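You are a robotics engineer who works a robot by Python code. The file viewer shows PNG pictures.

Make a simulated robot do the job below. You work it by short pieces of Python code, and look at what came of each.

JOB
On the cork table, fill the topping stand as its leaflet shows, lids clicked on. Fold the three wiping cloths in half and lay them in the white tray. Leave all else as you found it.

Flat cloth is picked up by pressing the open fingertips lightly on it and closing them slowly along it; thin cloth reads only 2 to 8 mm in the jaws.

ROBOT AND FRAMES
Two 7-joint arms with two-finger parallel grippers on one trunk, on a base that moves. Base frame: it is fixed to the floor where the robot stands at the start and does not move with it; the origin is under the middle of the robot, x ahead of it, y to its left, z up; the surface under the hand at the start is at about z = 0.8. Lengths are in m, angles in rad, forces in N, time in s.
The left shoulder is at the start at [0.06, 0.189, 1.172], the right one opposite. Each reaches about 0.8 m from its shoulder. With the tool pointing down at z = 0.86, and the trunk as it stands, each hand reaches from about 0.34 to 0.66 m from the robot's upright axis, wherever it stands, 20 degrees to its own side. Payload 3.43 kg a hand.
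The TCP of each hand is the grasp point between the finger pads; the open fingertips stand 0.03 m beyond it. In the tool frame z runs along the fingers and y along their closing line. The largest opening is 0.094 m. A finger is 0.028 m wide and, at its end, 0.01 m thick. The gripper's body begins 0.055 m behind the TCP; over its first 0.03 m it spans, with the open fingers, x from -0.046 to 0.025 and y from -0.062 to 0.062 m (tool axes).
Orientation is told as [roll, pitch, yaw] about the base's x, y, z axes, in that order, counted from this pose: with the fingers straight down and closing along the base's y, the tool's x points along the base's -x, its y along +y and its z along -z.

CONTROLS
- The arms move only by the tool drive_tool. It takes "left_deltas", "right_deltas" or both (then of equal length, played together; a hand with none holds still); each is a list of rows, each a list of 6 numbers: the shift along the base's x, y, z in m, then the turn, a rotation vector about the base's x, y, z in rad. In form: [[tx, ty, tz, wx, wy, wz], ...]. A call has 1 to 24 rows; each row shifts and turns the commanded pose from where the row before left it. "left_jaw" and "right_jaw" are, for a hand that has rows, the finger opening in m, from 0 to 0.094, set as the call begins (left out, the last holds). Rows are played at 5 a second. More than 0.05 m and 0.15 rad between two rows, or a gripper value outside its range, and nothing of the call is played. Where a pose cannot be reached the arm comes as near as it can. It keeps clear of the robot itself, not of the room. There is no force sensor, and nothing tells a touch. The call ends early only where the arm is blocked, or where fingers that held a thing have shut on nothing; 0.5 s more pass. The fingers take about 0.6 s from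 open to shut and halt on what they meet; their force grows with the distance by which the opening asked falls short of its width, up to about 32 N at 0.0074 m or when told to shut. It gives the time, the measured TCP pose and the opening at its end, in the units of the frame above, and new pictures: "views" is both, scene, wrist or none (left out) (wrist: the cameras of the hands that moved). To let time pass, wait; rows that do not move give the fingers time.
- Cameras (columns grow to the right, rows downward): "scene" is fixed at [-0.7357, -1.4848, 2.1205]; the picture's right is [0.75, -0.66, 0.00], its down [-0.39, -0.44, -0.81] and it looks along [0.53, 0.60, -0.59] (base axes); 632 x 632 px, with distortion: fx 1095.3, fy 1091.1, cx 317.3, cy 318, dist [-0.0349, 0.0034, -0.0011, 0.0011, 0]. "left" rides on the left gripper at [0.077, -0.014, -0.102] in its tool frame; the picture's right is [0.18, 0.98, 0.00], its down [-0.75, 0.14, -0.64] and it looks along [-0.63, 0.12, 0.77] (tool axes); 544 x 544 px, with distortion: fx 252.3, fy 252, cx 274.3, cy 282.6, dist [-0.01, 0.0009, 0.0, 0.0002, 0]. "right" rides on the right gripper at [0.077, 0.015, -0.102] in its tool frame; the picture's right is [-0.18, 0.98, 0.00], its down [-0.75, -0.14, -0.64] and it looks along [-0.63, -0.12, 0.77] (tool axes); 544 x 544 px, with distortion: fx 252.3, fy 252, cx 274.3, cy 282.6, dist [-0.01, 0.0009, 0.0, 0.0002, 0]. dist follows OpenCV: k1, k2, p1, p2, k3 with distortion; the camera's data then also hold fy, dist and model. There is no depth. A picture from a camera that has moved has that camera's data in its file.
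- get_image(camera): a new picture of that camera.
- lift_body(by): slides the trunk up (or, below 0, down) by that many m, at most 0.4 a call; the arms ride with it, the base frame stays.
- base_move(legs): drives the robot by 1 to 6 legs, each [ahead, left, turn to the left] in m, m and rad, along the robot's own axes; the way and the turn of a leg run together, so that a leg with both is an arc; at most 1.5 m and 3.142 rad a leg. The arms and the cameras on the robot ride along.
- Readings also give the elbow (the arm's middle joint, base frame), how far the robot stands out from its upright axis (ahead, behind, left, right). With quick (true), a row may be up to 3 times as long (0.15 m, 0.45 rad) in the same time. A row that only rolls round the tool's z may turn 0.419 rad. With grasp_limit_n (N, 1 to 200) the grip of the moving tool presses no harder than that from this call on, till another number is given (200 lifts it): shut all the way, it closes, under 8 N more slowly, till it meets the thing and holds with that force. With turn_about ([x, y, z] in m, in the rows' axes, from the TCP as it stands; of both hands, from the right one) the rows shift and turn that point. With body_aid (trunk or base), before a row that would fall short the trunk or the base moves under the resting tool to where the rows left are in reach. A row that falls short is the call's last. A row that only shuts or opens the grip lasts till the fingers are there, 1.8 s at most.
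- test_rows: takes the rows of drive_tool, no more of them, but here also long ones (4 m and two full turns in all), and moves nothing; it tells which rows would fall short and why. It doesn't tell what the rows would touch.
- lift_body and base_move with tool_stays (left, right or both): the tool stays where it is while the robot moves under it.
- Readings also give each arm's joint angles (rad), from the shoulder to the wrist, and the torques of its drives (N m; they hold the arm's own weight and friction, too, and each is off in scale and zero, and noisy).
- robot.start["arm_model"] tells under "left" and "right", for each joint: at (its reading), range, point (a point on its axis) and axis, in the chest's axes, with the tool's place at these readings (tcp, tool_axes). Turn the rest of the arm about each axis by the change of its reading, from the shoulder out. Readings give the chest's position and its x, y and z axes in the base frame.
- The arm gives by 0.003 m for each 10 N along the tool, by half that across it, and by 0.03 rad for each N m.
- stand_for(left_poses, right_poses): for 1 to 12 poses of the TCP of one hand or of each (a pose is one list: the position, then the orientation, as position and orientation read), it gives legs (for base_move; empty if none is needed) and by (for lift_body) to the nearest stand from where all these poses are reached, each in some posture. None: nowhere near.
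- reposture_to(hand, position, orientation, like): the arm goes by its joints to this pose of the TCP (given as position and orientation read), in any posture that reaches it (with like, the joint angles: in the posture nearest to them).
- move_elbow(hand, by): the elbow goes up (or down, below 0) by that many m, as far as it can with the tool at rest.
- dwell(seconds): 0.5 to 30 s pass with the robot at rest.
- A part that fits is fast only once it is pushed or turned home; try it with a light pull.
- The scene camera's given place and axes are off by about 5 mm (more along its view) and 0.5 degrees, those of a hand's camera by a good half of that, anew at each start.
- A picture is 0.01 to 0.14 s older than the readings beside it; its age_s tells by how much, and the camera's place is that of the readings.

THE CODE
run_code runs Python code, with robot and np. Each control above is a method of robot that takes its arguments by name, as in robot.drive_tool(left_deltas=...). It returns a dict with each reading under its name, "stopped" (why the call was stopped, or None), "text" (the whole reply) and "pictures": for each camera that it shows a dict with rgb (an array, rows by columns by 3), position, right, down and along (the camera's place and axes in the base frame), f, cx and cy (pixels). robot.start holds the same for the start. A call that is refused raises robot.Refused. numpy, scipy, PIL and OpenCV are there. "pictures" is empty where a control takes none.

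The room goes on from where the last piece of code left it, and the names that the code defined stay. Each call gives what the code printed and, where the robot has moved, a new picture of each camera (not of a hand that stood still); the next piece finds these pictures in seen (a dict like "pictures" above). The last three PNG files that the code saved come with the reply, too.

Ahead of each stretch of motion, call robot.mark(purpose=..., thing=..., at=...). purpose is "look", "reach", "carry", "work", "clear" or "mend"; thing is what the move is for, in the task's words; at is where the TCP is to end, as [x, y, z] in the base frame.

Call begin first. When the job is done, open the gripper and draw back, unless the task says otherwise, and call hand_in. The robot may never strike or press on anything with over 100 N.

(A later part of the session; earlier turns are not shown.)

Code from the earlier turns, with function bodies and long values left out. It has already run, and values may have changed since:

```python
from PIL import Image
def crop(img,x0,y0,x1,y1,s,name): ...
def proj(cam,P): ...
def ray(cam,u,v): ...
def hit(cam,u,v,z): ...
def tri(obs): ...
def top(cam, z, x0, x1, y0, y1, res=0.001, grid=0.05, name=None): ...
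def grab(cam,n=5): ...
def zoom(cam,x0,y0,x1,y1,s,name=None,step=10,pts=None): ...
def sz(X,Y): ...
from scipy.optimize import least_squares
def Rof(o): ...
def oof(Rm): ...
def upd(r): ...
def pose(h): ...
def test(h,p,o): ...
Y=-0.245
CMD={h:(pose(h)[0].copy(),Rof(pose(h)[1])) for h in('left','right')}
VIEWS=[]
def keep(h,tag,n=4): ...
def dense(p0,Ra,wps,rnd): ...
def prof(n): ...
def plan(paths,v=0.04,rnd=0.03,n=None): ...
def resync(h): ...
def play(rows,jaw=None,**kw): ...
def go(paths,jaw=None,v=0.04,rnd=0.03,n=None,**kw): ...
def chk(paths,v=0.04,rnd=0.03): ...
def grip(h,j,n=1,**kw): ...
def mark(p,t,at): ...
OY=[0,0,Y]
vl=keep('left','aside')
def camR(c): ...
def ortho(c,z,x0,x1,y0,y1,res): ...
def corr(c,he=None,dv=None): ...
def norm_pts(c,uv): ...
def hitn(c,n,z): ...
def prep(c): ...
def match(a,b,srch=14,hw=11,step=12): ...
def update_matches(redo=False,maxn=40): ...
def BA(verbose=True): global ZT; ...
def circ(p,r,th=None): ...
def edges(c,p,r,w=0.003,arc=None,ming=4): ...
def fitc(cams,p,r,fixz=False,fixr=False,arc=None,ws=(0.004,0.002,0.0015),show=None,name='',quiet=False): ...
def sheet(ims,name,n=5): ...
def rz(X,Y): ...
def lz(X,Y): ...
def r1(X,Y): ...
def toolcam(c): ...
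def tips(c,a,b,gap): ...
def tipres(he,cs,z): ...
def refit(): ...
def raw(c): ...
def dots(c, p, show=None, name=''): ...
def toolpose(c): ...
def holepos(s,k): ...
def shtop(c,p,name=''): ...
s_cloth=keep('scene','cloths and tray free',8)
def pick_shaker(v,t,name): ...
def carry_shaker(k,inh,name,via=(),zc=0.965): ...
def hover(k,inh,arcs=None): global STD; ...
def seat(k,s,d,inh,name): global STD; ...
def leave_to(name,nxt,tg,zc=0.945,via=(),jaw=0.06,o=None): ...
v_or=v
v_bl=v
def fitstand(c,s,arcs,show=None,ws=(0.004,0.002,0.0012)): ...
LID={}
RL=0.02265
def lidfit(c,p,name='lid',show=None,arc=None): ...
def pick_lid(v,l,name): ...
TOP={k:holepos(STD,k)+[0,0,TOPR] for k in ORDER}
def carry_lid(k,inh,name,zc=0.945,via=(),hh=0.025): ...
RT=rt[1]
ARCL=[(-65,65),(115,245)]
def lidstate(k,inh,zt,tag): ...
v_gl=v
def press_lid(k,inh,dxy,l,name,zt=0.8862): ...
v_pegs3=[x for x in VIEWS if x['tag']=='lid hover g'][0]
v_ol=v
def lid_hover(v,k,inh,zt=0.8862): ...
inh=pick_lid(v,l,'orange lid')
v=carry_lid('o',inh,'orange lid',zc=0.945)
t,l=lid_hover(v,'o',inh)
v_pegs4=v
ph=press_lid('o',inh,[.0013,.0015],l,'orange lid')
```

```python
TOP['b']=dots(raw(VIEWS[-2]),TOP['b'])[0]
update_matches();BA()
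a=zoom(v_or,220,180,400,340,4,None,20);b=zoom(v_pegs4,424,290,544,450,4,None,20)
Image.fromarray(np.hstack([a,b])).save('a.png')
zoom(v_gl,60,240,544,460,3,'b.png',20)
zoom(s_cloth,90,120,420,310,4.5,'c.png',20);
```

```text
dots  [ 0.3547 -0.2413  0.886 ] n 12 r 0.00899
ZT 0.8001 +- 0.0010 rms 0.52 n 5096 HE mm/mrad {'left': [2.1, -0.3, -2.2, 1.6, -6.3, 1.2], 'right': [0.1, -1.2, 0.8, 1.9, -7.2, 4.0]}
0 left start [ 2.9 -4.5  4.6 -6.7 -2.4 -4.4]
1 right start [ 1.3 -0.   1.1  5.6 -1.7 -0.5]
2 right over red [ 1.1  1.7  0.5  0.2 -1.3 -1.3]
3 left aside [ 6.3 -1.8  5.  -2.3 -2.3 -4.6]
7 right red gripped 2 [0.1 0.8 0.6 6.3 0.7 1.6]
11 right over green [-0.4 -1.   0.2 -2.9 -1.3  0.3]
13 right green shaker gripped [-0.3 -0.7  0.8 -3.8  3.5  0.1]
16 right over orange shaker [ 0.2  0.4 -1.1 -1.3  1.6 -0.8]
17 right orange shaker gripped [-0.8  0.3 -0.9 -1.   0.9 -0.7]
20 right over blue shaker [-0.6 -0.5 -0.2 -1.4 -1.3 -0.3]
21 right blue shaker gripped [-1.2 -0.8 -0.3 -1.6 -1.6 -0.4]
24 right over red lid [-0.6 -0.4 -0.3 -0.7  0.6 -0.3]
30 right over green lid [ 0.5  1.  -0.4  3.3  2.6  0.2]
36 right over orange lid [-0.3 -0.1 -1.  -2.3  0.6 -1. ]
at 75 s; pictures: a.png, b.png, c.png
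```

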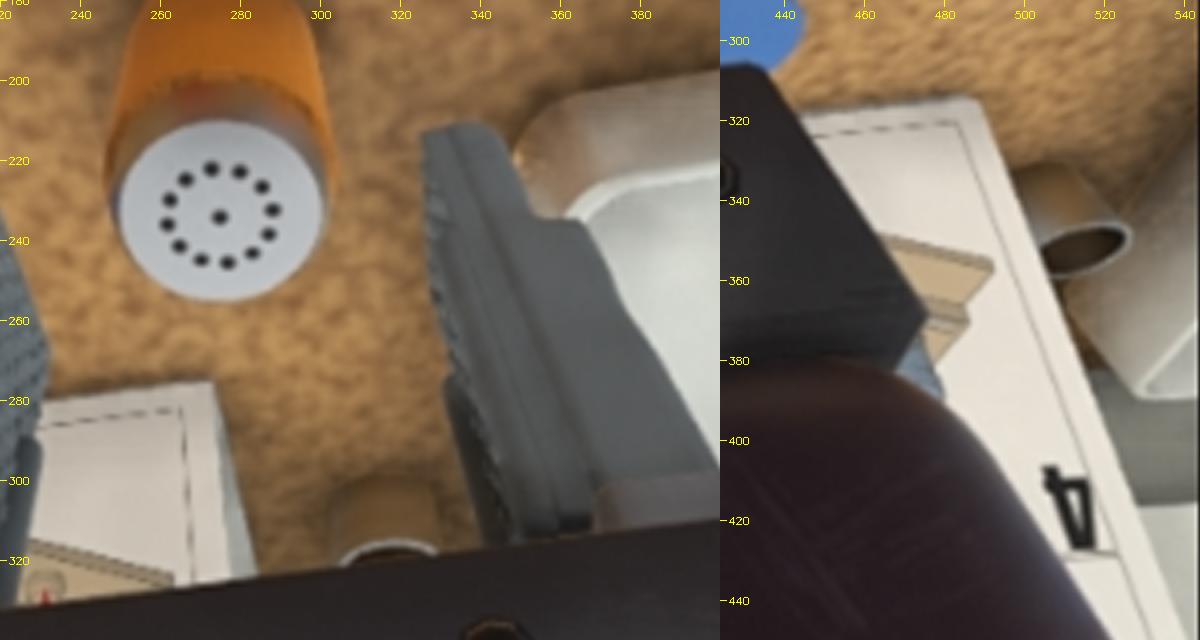

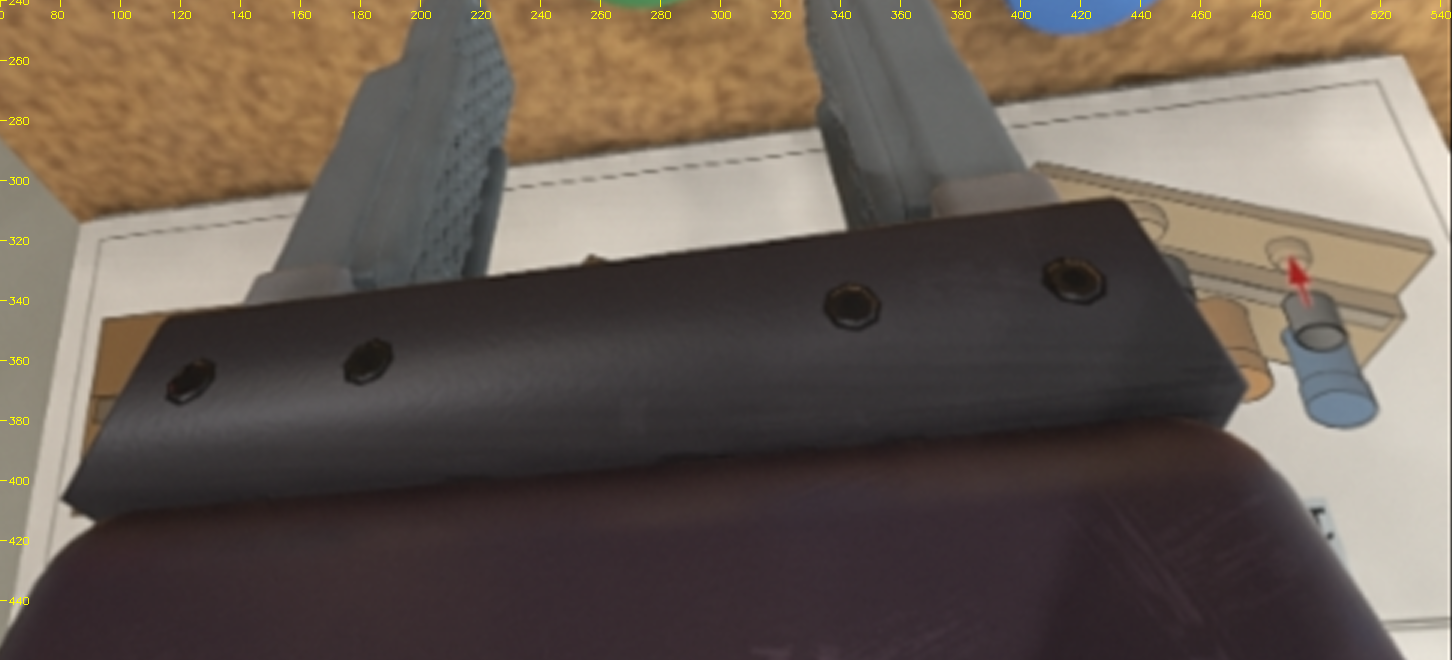

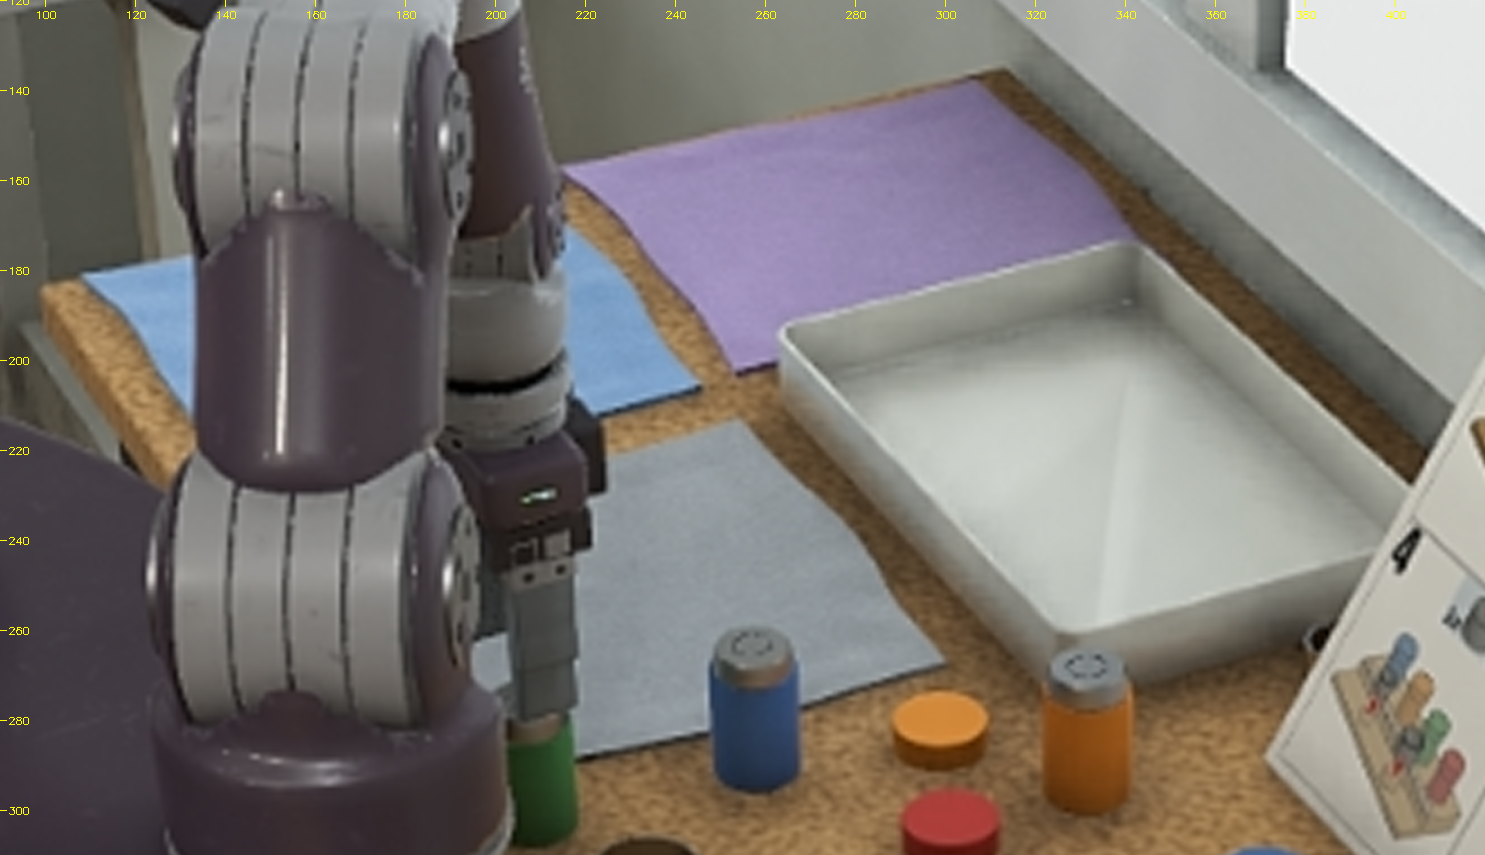

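```python
cor,cgl,col,cp4=corr(v_or),corr(v_gl),corr(v_ol),raw(v_pegs4)
cL0,cR0,cR1,cL1=[corr(VIEWS[i]) for i in range(4)]
def cz(X,Y): return (90+X/4.5,120+Y/4.5)
def szz(X,Y): return (180+(X+.5)/5-.5,230+(Y+.5)/5-.5)
LB_l=hit(cgl,60+1402/3,240+57/3,.802);LB_r=hit(cgl,60+78/3,240+223/3,.802)
print('leaflet bottom',LB_l,LB_r,np.linalg.norm(LB_l-LB_r),hit(cor,220+213/4,180+382/4,.802))
def topl(X,Y):  # px in the earlier left top map -> pixel in vl
    return proj(vl,np.array([0.85-Y*.0008,0.8-X*.0008,0.79]))
W=[(LB_l,cz(1266,758)),(LB_r,(481.3,402.5)),
(hit(col,356,234,.802),cz(945,662)),
(hit(cL1,*topl(628,267),.802),cz(741,421)),(hit(cL1,*topl(576,256),.802),cz(701,386)),(hit(cL1,*topl(576,231),.802),cz(736,373)),
(dots(cor,[.542,-.082,.872])[0],cz(1086,666)),(dots(corr(v_bl),[.438,.037,.872])[0],cz(752,646)),
(fitc([cor,col],np.r_[LID['o'][:2],.815],RL)[0],cz(940,719)),(fitc([cor,cgl],np.r_[LID['g'][:2],.815],RL)[0],szz(1032,592)),(fitc([cor,cgl],np.r_[LID['b'][:2],.815],RL)[0],szz(958,428)),
(dots(cR1,[.385,-.398,.872])[0],szz(1025,702)),(hit(cR0,494.5,132.3,.812),szz(256,604)),(hit(cR0,208,108,.812),szz(597,1077))]
SC0=dict(s_cloth)
def sccam(x,img=None):
    d=corr(SC0,np.zeros(6),x)
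    if img is not None: d['rgb']=img['rgb']
    return d
f=lambda x:np.r_[np.concatenate([proj(sccam(x),p)-u for p,u in W])/0.5,x[:3]/.006,x[3:]/.01]
xs=least_squares(f,np.zeros(6),x_scale=.001,loss='soft_l1').x;print(xs*1000,(f(xs)[:-6]*.5).round(1).reshape(-1,2).tolist())
SCX=xs;csc=sccam(xs)
# leaflet: rectangle
e=(LB_r-LB_l)/np.linalg.norm(LB_r-LB_l);n=np.array([-e[1],e[0],0])
g=lambda x:np.r_[proj(csc,LB_l+n*x[0]+[0,0,x[1]])-[439,166.5],proj(csc,LB_r+n*x[0]+[0,0,x[1]])-[563.5,266.5]]
s_=least_squares(g,[.1,.25]);print('lean',s_.x,g(s_.x),n)
TH=np.arctan2(n[1],n[0])
def uw(p): p=np.asarray(p);return np.array([p[0]*np.cos(Y)+p[1]*np.sin(Y),-p[0]*np.sin(Y)+p[1]*np.cos(Y)])
def xy(u,w): return np.array([u*np.cos(Y)-w*np.sin(Y),u*np.sin(Y)+w*np.cos(Y)])
print('heading',TH,'leaflet uw',uw(LB_l),uw(LB_r),'blue lid',uw(LID['b']))
sh=[]
p=hit(cp4,424+(1085-720)/4,290+250/4,.83);print(p)
SR=fitc([cp4,cor],p,.016,fixz=False,name='small ring',show=sh,ws=(.006,.004,.003));print(uw(SR[0]))
LR=fitc([cL0,corr(v_bl),corr(VIEWS[11])],[.323,-.015,.83],.023,name='large ring',show=sh)
sheet(sh,'a.png')
top(csc,.802,0.3,1.05,-0.2,0.75,0.0008,0.05,'b.png');top(csc,.85,0.5,1.0,-0.2,0.45,0.0008,0.05,'c.png');
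```

```text
leaflet bottom [ 0.6243621  -0.11755688  0.802     ] [ 0.51075898 -0.53135553  0.802     ] 0.42910953460567136 [ 0.62251413 -0.12174048  0.802     ]
dots  [ 0.5417 -0.0817  0.872 ] n 12 r 0.00905
dots  [0.4374 0.0361 0.872 ] n 12 r 0.00899
 [ 0.517  -0.0045  0.8151] dia 0.0456 inl 140/144 med 0.07
 [ 0.4881 -0.3003  0.8149] dia 0.0456 inl 136/144 med 0.11
 [ 0.5428 -0.201   0.8153] dia 0.0455 inl 133/144 med 0.13
dots  [ 0.386  -0.3986  0.872 ] n 12 r 0.00906
[-8.84504939e+00 -4.53761251e+00  1.04730416e+01  6.31507318e+00
  9.06874460e-03 -5.44721826e+00] [[-0.1, -0.6], [0.5, 1.7], [-0.3, 0.4], [0.2, 0.0], [1.2, 0.1], [-0.1, 0.3], [0.2, 0.1], [-0.2, -0.1], [-0.2, -0.1], [-0.0, -0.5], [-0.2, -0.5], [0.4, -0.1], [-0.2, -0.3], [-0.2, 0.7]]
lean [0.14801797 0.26068218] [-1.25194523 -1.33053815  1.24138186  1.33563925] [ 0.9643194  -0.26474156  0.        ]
heading -0.2679359078329525 leaflet uw [0.63423115 0.03739666] [ 0.62438999 -0.39160002] blue lid [ 0.57670925 -0.06294001]
[ 0.68644275 -0.09900769  0.83      ]
small ring [ 0.6944 -0.0974  0.8257] dia 0.0287 inl 53/101 med 0.39
[0.69729964 0.07390643]
large ring [ 0.3268 -0.0209  0.828 ] dia 0.0454 inl 195/215 med 0.12
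at 75 s; pictures: a.png, b.png, c.png
```

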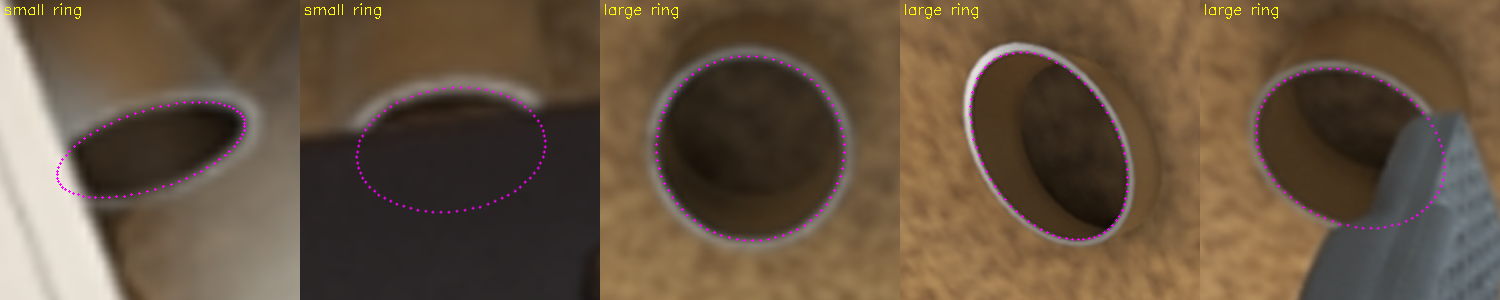

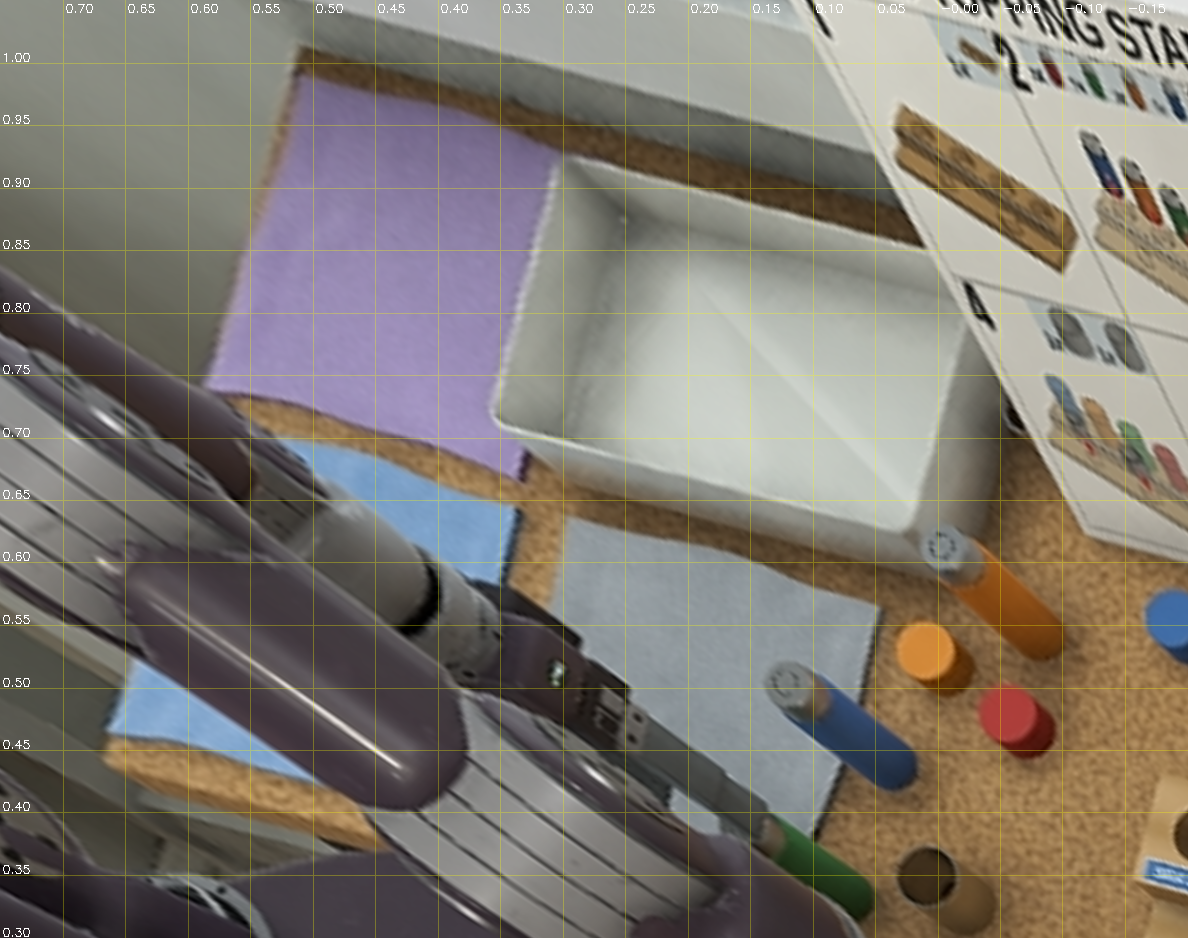

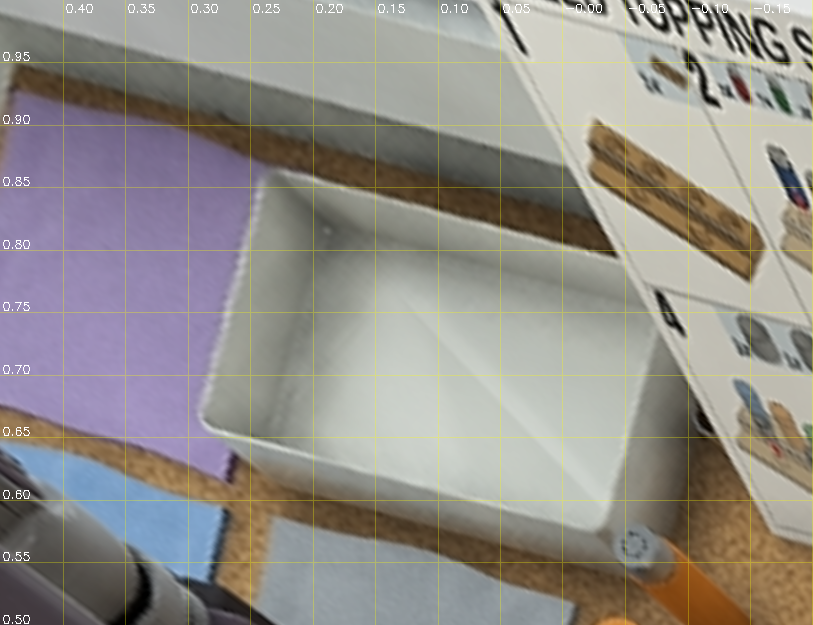

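```python
TOP['b']=dots(raw([x for x in VIEWS if x['tag']=='pressed'][-1]),TOP['b'])[0]
go({'right':[(ph+[0,0,.0003],OY)]},n=2)
v=leave_to('orange lid','blue lid',np.r_[LID['b'][:2],0.885],zc=0.945,jaw=0.061)
l=lidfit(raw(v),LID['b'])
```

```text
dots  [ 0.3545 -0.2416  0.886 ] n 12 r 0.00898
right t=76.0 [ 0.3377 -0.3121  0.9075] [-0.005  0.002 -0.244] gap 0.0445 err mm [ 0.5 -0.5  0.9] tq [0.28, -10.95, -5.9, -1.47, 0.0, 0.07, -0.06]
right t=76.9 [ 0.338  -0.3121  0.907 ] [-0.002  0.    -0.244] gap 0.0615 err mm [ 0.8 -0.5  0.4] tq [0.17, -10.75, -6.44, -2.01, -0.13, 0.0, 0.04]
right t=79.2 [ 0.5448 -0.2013  0.8858] [ 0.002  0.002 -0.244] gap 0.0615 err mm [ 0.6 -0.4  0.8] tq [0.51, -16.85, -8.44, -3.97, 0.01, -0.07, -0.04]
lid [ 0.5434 -0.2021  0.8158] dia 0.0458 inl 68/72 med 0.09
  scaled [ 0.5426 -0.2017  0.8177]
at 79 s; pictures: scene, right
```

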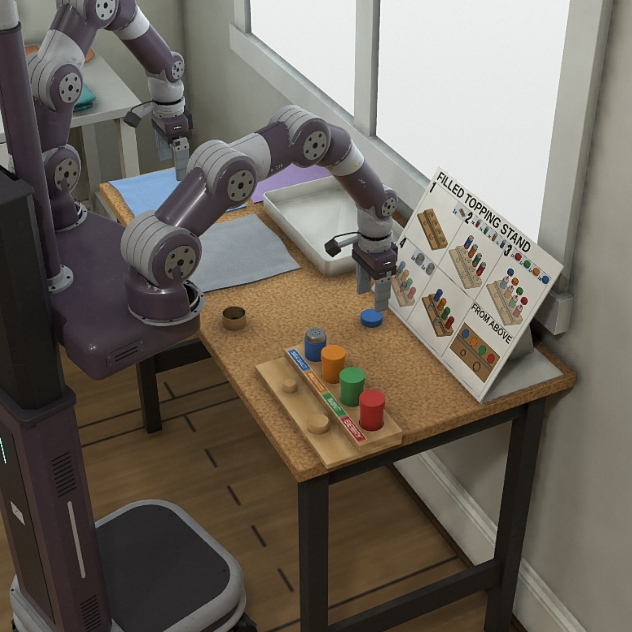

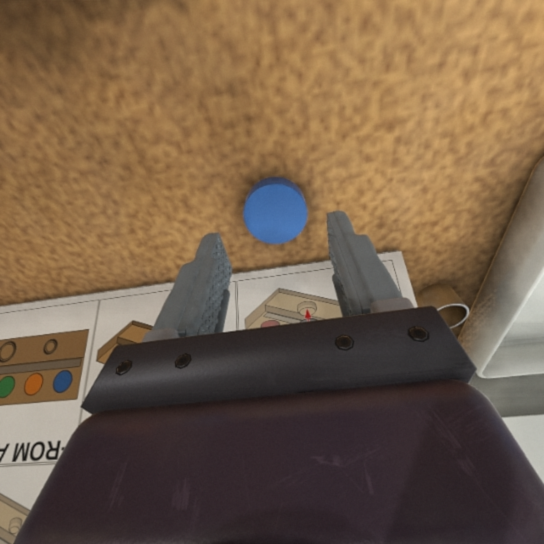

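```python
v_bl2=v
l[2]=0.8168
inh=pick_lid(v,l,'blue lid')
v=carry_lid('b',inh,'blue lid',zc=0.945)
t,l=lid_hover(v,'b',inh)
```

```text
right t=80.2 [ 0.5435 -0.2016  0.8349] [ 0.004  0.002 -0.244] gap 0.0615 err mm [ 0.7 -0.6  1.3] tq [0.65, -16.94, -8.33, -3.9, -0.13, 0.02, 0.04]
right t=81.1 [ 0.5428 -0.2016  0.8346] [ 0.002 -0.004 -0.244] gap 0.0445 err mm [ 0.  -0.6  1. ] tq [0.09, -15.25, -7.1, -2.55, -0.1, 0.3, -0.06]
lid [ 0.5425 -0.2023  0.8168] dia 0.0454 inl 62/66 med 0.10
  scaled [ 0.5424 -0.2022  0.817 ]
in tool [-0.0006 -0.0003  0.0173]
right t=83.1 [ 0.3538 -0.2416  0.9447] [ 0.     0.    -0.244] gap 0.0445 err mm [-0.2 -0.4  1.4] tq [-0.34, -9.51, -6.74, -2.49, -0.12, 0.05, 0.04]
lid [ 0.353  -0.2423  0.9269] dia 0.0451 inl 60/66 med 0.09
  scaled [ 0.3534 -0.2425  0.9263]
in tool [-0.0009 -0.0003  0.0179] [ 0.00173063 -0.00106967 -0.24535836]
rim [ 0.3548 -0.2407  0.8862] dia 0.0340 inl 23/23 med 0.05
neck [ 0.3546 -0.2406  0.8747] dia 0.0382 inl 31/31 med 0.04
top - lid [  1.4   1.8 -40.1] neck-top [ -0.2   0.1 -11.5]
at 83 s; pictures: scene, right, b.png, a.png
```

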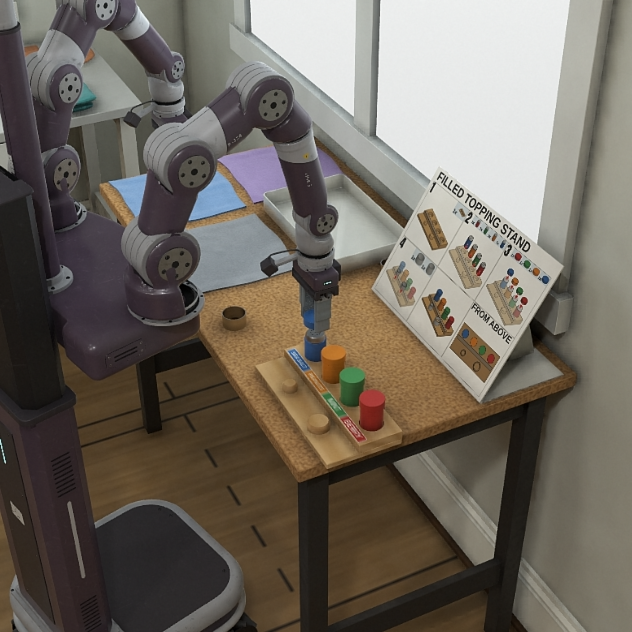

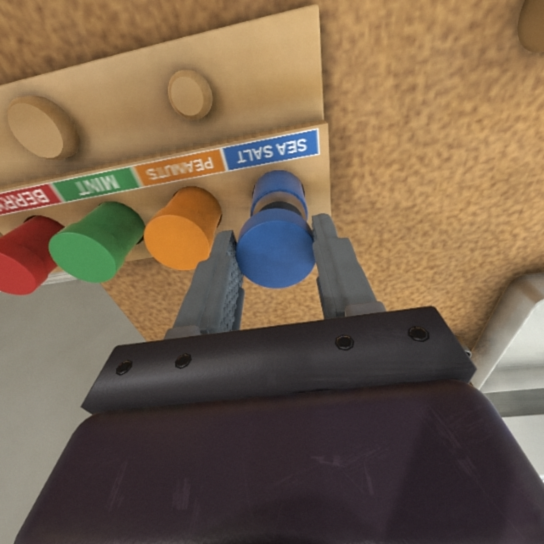

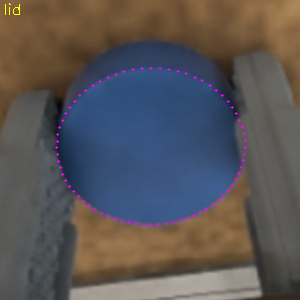

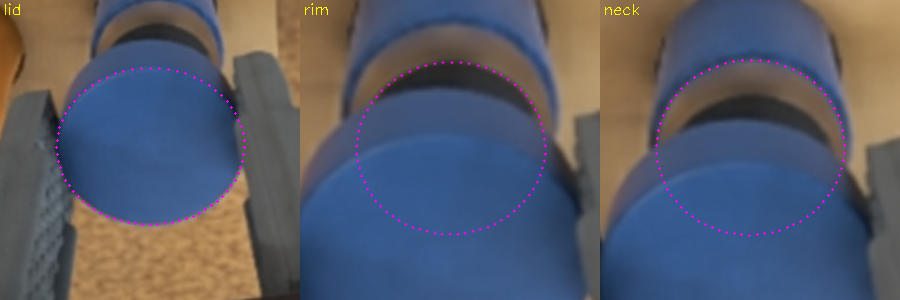

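```python
v_pegs5=v
ph=press_lid('b',inh,[.0012,.0016],l,'blue lid')
sh=[]
pv=[raw(x) for x in VIEWS if x['tag'] in('hover g','hover o','lid hover r','lid hover g','lid hover o','lid hover b')]
PL=fitc(pv,[.236,-.388,.828],.0178,name='large peg top',show=sh,ws=(.003,.002,.0012))
PS=fitc([pv[i] for i in(0,1,3,4,5)],[.267,-.269,.828],.0105,name='small peg top',show=sh,ws=(.003,.002,.0012))
sheet(sh,'b.png',6)
```

```text
right t=84.5 [ 0.3548 -0.24    0.9087] [ 0.    -0.002 -0.244] gap 0.0445 err mm [-0.4 -0.4  2.5] tq [0.13, -8.7, -5.21, -1.59, -0.14, -0.02, 0.05]
lid [ 0.3543 -0.2407  0.8908] dia 0.0451 inl 61/66 med 0.10
  scaled [ 0.3546 -0.2408  0.8902]
set on lid top over shaker top mm 4.0 in tool [-0.0009 -0.0003  0.0178]
right t=85.0 [ 0.3555 -0.2396  0.9072] [ 0.    -0.002 -0.244] gap 0.0445 err mm [ 0.3 -0.   7.5] tq [-0.39, -4.66, -2.06, -0.79, 0.13, -0.36, -0.07]
lid [ 0.3546 -0.2405  0.8896] dia 0.0451 inl 57/66 med 0.10
  scaled [ 0.3549 -0.2407  0.8891]
pressed lid top over shaker top mm 2.9 in tool [-0.0008 -0.0003  0.0177]
right t=85.8 [ 0.3548 -0.2398  0.918 ] [ 0.    -0.004 -0.244] gap 0.0445 err mm [-0.4 -0.2  0.8] tq [-0.08, -9.81, -6.41, -2.21, -0.15, 0.19, 0.09]
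lid [ 0.354  -0.2406  0.9004] dia 0.0451 inl 58/66 med 0.10
  scaled [ 0.3543 -0.2407  0.8999]
pulled lid top over shaker top mm 13.7 in tool [-0.0009 -0.0003  0.0178]
large peg top [ 0.2333 -0.387   0.8268] dia 0.0364 inl 351/432 med 0.18
small peg top [ 0.2652 -0.27    0.8265] dia 0.0222 inl 310/353 med 0.15
at 86 s; pictures: scene, right, a.png, b.png
```

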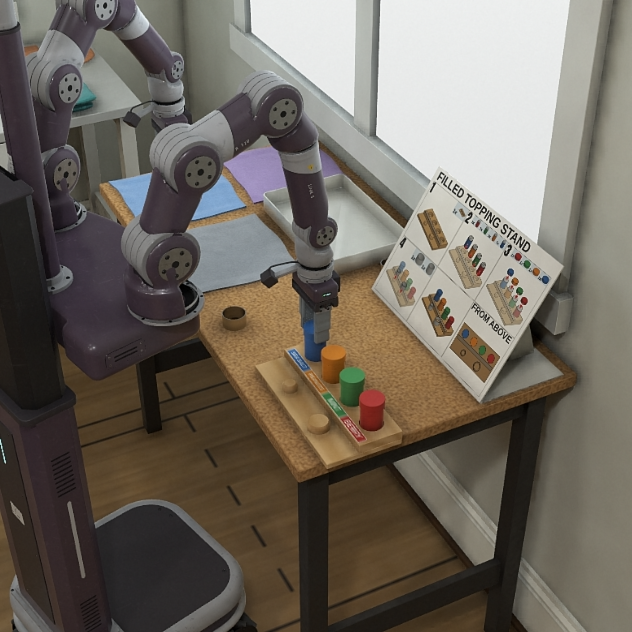

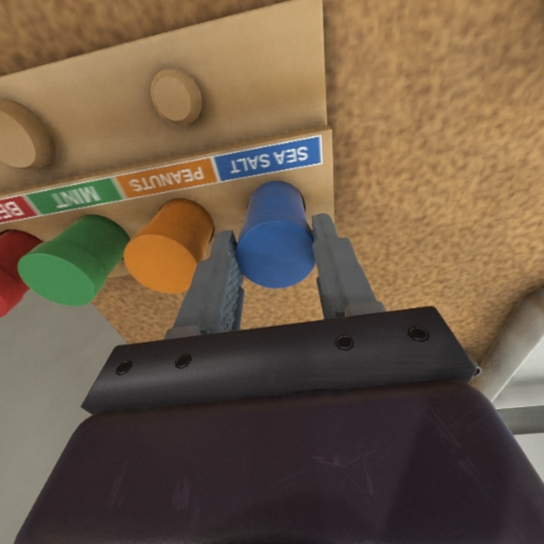

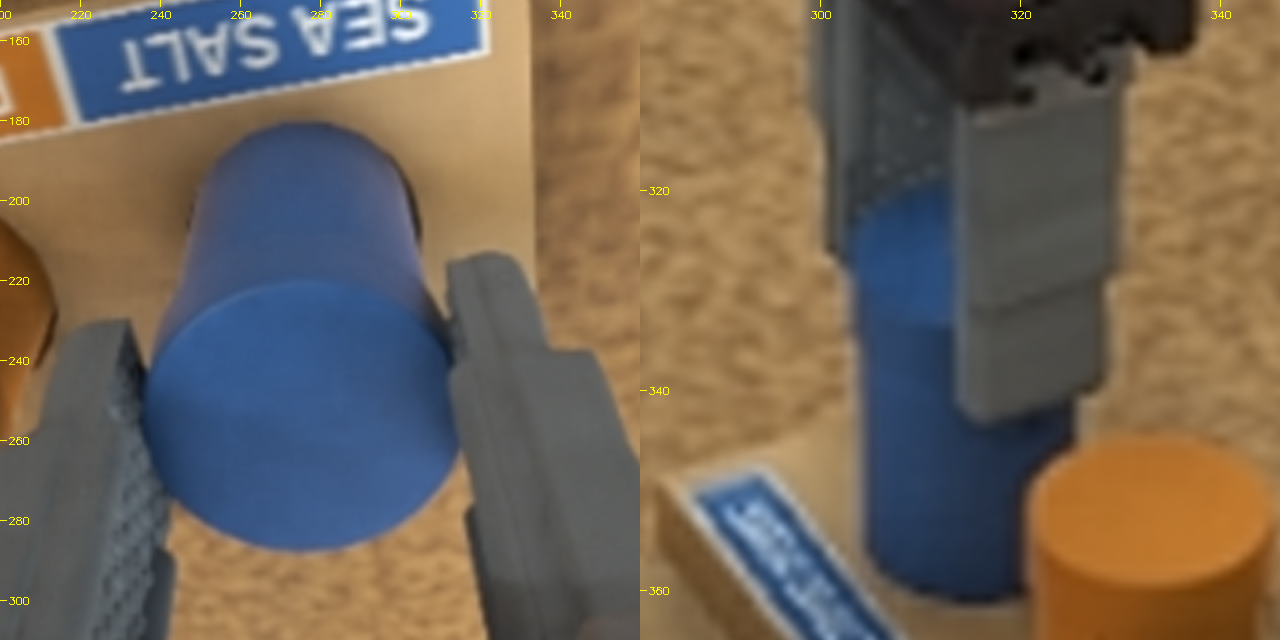

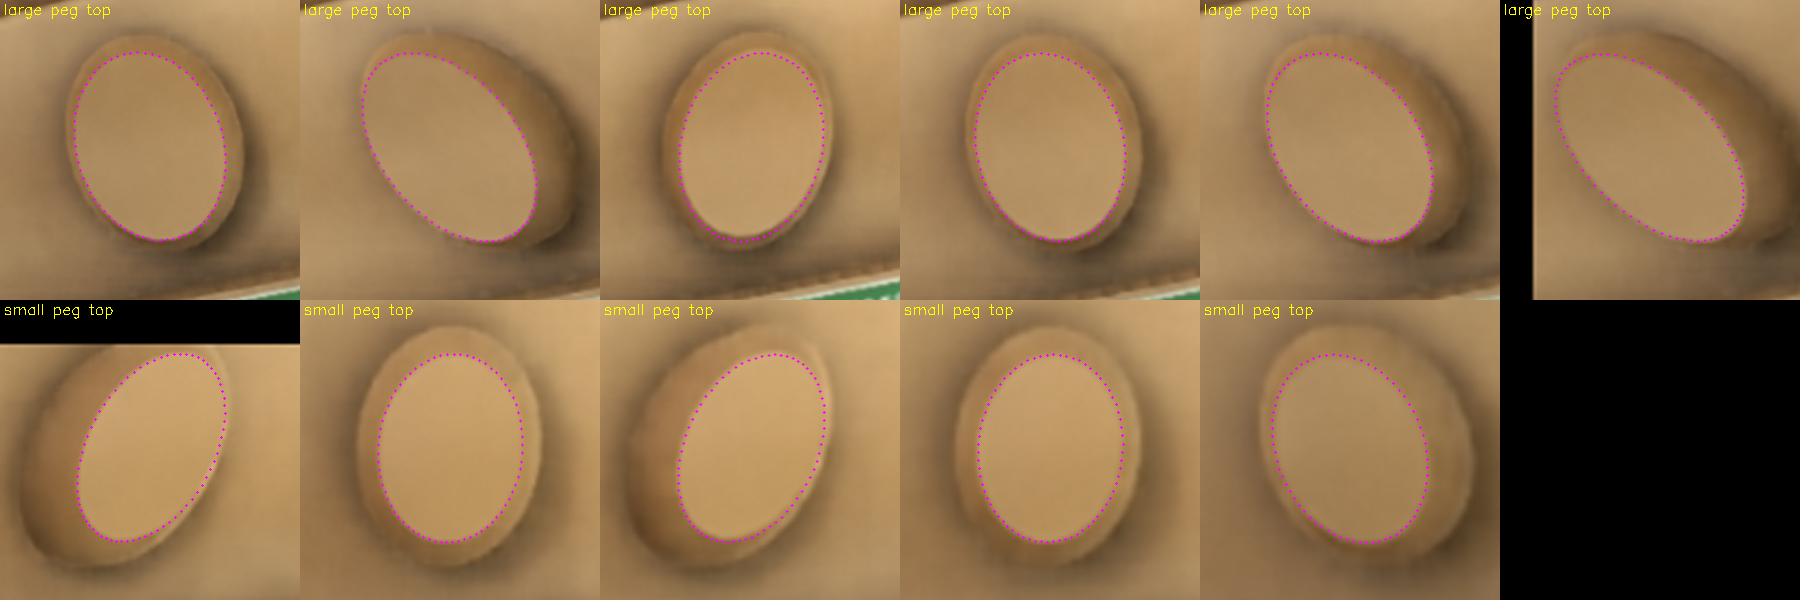

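```python
go({'right':[(ph+[0,0,.0003],OY)]},n=2)
v=leave_to('blue lid','large ring',np.r_[LR[0][:2]+[.001,0],0.89],zc=0.94,jaw=0.066)
sh=[];c=raw(v)
ri=fitc([c],LR[0]+[0,0,.001],.0225,fixz=True,name='inner',show=sh,ws=(.002,.0008))
ro=fitc([c],ri[0],.0248,fixz=True,name='outer',show=sh,ws=(.0009,.0008));sheet(sh,'a.png')
```

```text
right t=86.6 [ 0.3553 -0.2397  0.9075] [ 0.     0.    -0.244] gap 0.0445 err mm [ 0.1 -0.1  1. ] tq [0.15, -10.82, -6.13, -2.06, -0.03, -0.06, -0.05]
right t=87.5 [ 0.3552 -0.2396  0.9072] [ 0.     0.002 -0.244] gap 0.0655 err mm [-0.  -0.   0.7] tq [0.54, -11.09, -6.37, -1.56, -0.08, -0.08, -0.03]
right t=89.5 [ 0.3278 -0.0209  0.8909] [ 0.     0.    -0.246] gap 0.0655 err mm [ 0.  -0.   0.9] tq [0.22, -11.85, -6.24, -1.61, -0.05, -0.08, -0.03]
inner [ 0.3267 -0.0188  0.829 ] dia 0.0451 inl 72/72 med 0.05
outer [ 0.3267 -0.0188  0.829 ] dia 0.0486 inl 72/72 med 0.04
at 89 s; pictures: scene, right, a.png
```

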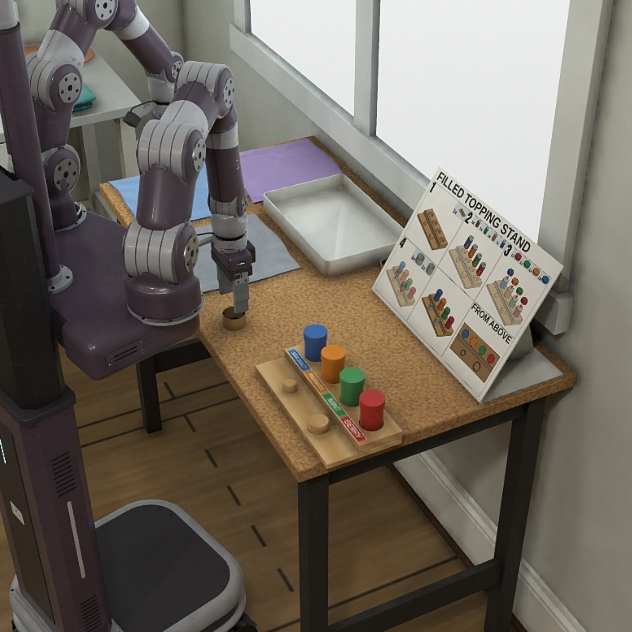

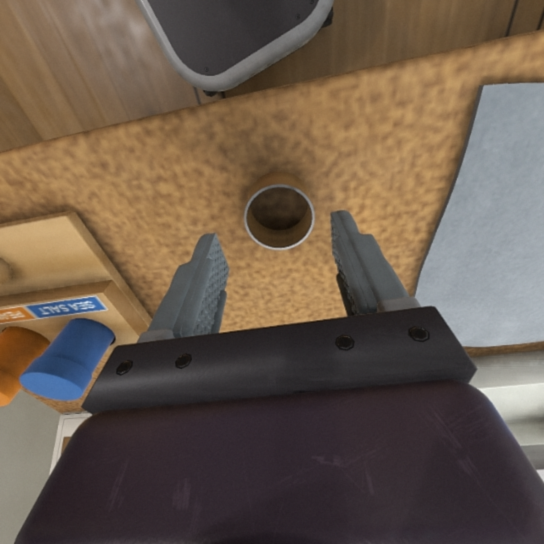

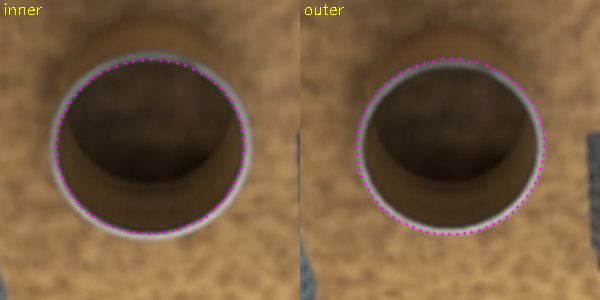

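```python
HR=0.028
tp,Rt=toolpose(v);e=CMD['right'][0]-tp;p0=CMD['right'][0]
tgt=np.r_[ri[0][:2]+e[:2],0.8385]
mark('reach','large ring',tgt)
go({'right':[(np.r_[tgt[:2],p0[2]-0.015],OY),(tgt,OY)]},v=0.025,rnd=0.01)
grip('right',0.0,grasp_limit_n=15)
v=keep('right','large ring gripped');v['skip']=True;tp,Rt=toolpose(v);sh=[];c=raw(v)
q,r=fitc([c],ri[0],ri[1],fixz=True,name='inner',show=sh,ws=(.002,.0008));sheet(sh,'a.png')
inh=Rt.T@(q-tp);print(inh,r);RIN=r
off=Rof(OY)@inh;tg=PL[0]+[0,0,HR+0.012]-off;p0=CMD['right'][0]
pa={'right':[(np.r_[p0[:2],.945],OY),([.335,-.2,.95],OY),(np.r_[tg[:2]+[.01,0],.945],OY),(tg,OY)]}
print(tg,chk(pa,.045,.03))
```

```text
right t=90.6 [ 0.3285 -0.0182  0.8395] [ 0.     0.    -0.246] gap 0.0655 err mm [0.7 0.3 1. ] tq [0.5, -11.75, -5.96, -1.6, -0.02, -0.09, -0.07]
right t=92.1 [ 0.3282 -0.0187  0.8398] [-0.004  0.003 -0.246] gap 0.0512 err mm [ 0.4 -0.2  1.3] tq [0.61, -11.78, -6.59, -1.81, -0.13, 0.03, 0.01]
inner [ 0.3275 -0.0196  0.829 ] dia 0.0452 inl 72/72 med 0.06
[-0.00058005 -0.00024805  0.0104816 ] 0.02262171574455989
[ 0.23279859 -0.38665648  0.87731243] every row is in reach
at 92 s; pictures: scene, right, a.png
```

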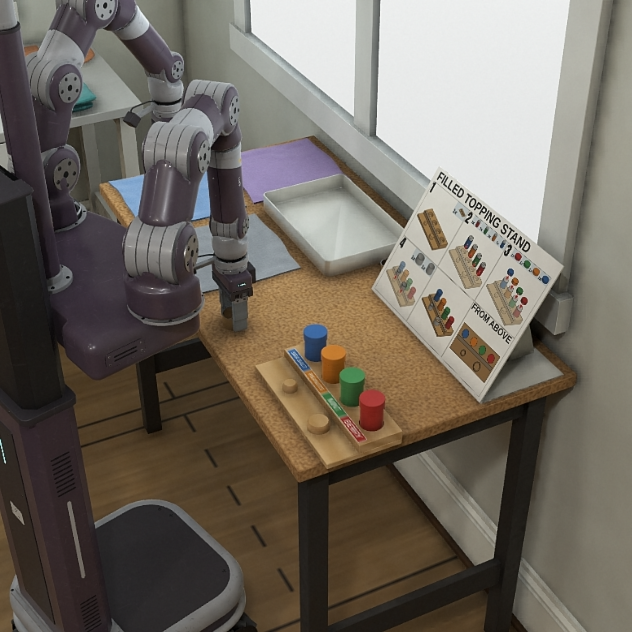

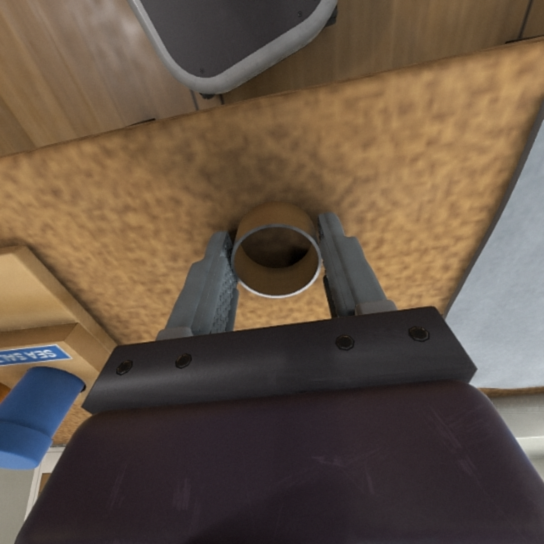

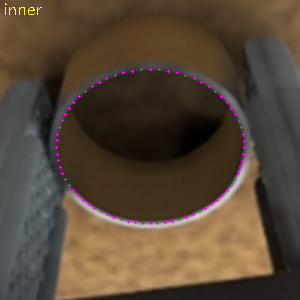

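```python
tg=PL[0]+[0,0,HR+0.025]-off
pa={'right':[(np.r_[p0[:2],.945],OY),([.335,-.2,.95],OY),(np.r_[tg[:2]+[.005,0],.95],OY),(tg,OY)]}
mark('carry','large ring',np.r_[tg[:2],0.851]);go(pa,v=.045,rnd=.03)
v=keep('right','large ring hover');v['skip']=True;tp,Rt=toolpose(v);sh=[];c=raw(v)
q,r=fitc([c],tp+Rt@inh,RIN,fixz=True,name='inner',show=sh,ws=(.002,.0008));print(oof(Rt),Rt.T@(q-tp))
pg=fitc([c],PL[0],PL[1],fixz=True,fixr=True,arc=[(-40,40),(140,220)],name='peg',show=sh,ws=(.002,.001))[0]
ps=fitc([c],PS[0],PS[1],fixz=True,name='small peg',show=sh,ws=(.002,.001))[0]
print('peg-ring',(pg-q-Rt@[0,0,HR])*1000)
sheet(sh,'a.png');zoom(c,210,150,350,310,6,'b.png',10,proj(c,circ(pg,PL[1])));
```

```text
right t=95.4 [ 0.2331 -0.3877  0.8913] [-0.004 -0.002 -0.246] gap 0.0512 err mm [ 0.3 -1.   1. ] tq [0.38, -10.43, -5.99, -1.18, -0.11, 0.01, 0.05]
inner [ 0.2328 -0.3887  0.8805] dia 0.0456 inl 71/72 med 0.05
[-0.00164632 -0.00163035 -0.24655173] [-0.00078599 -0.00033775  0.01048208]
peg [ 0.2337 -0.3874  0.8268] dia 0.0364 inl 35/41 med 0.17
small peg [ 0.2649 -0.2708  0.8265] dia 0.0221 inl 67/72 med 0.10
peg-ring [  0.89104901   1.35852136 -25.63897886]
at 95 s; pictures: scene, right, a.png, b.png
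```

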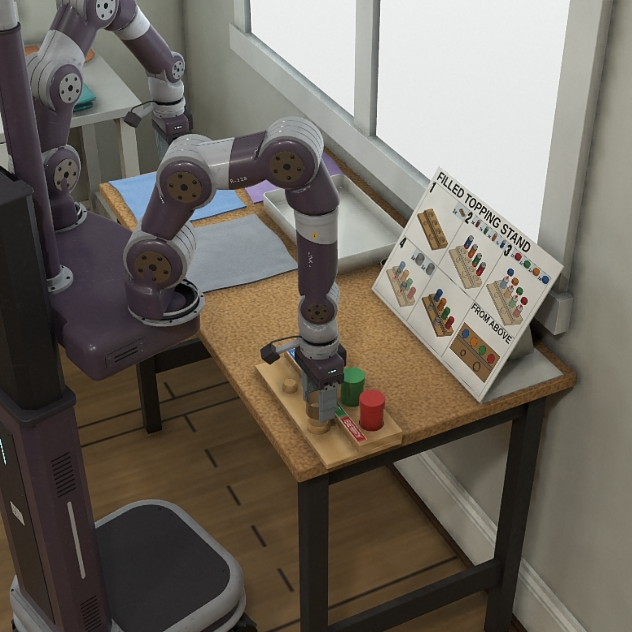

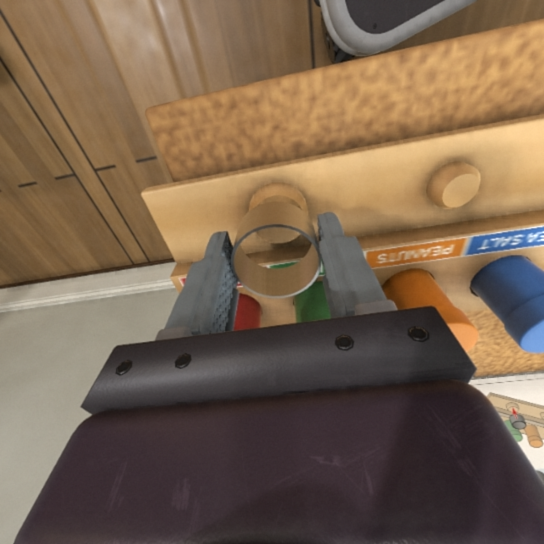

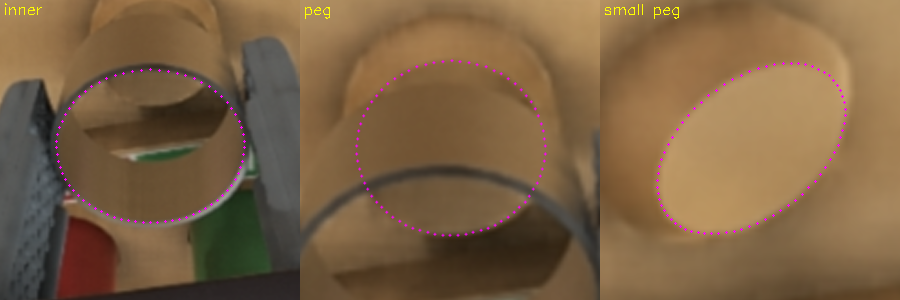

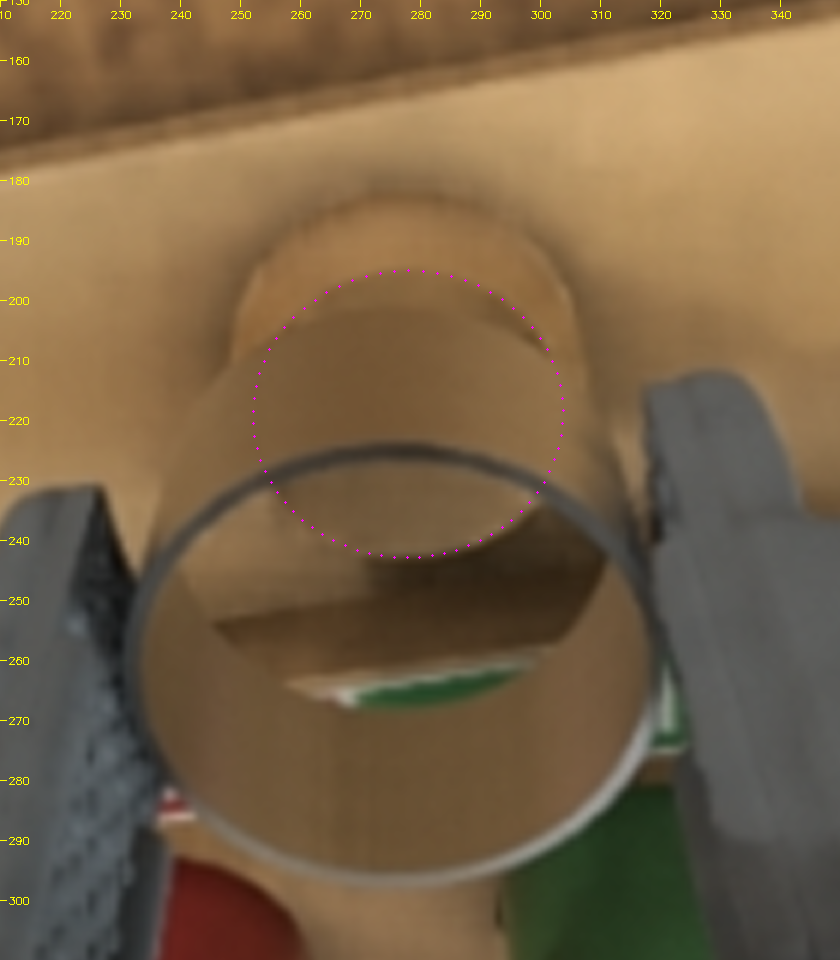

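```python
p0=CMD['right'][0].copy();dx=np.array([.0008,.0012,0]);pe=np.r_[(p0+dx)[:2],0.8503]
go({'right':[(p0+dx+[0,0,-.015],OY),(pe,OY)]},v=0.012,rnd=0.003)
v=keep('right','large ring set');v['skip']=True;tp,Rt=toolpose(v);c=raw(v);sh=[]
q,r=fitc([c],tp+Rt@inh,RIN,fixz=True,name='inner',show=sh,ws=(.002,.0008))
zoom(c,210,150,350,310,5,'b.png',10);
```

```text
right t=96.7 [ 0.2341 -0.3859  0.8527] [-0.002 -0.002 -0.246] gap 0.0512 err mm [ 0.5 -0.4  2.4] tq [-0.38, -9.17, -4.74, -0.92, -0.02, 0.13, -0.03]
inner [ 0.2334 -0.3862  0.8417] dia 0.0473 inl 57/72 med 0.25
at 97 s; pictures: scene, right, b.png
```

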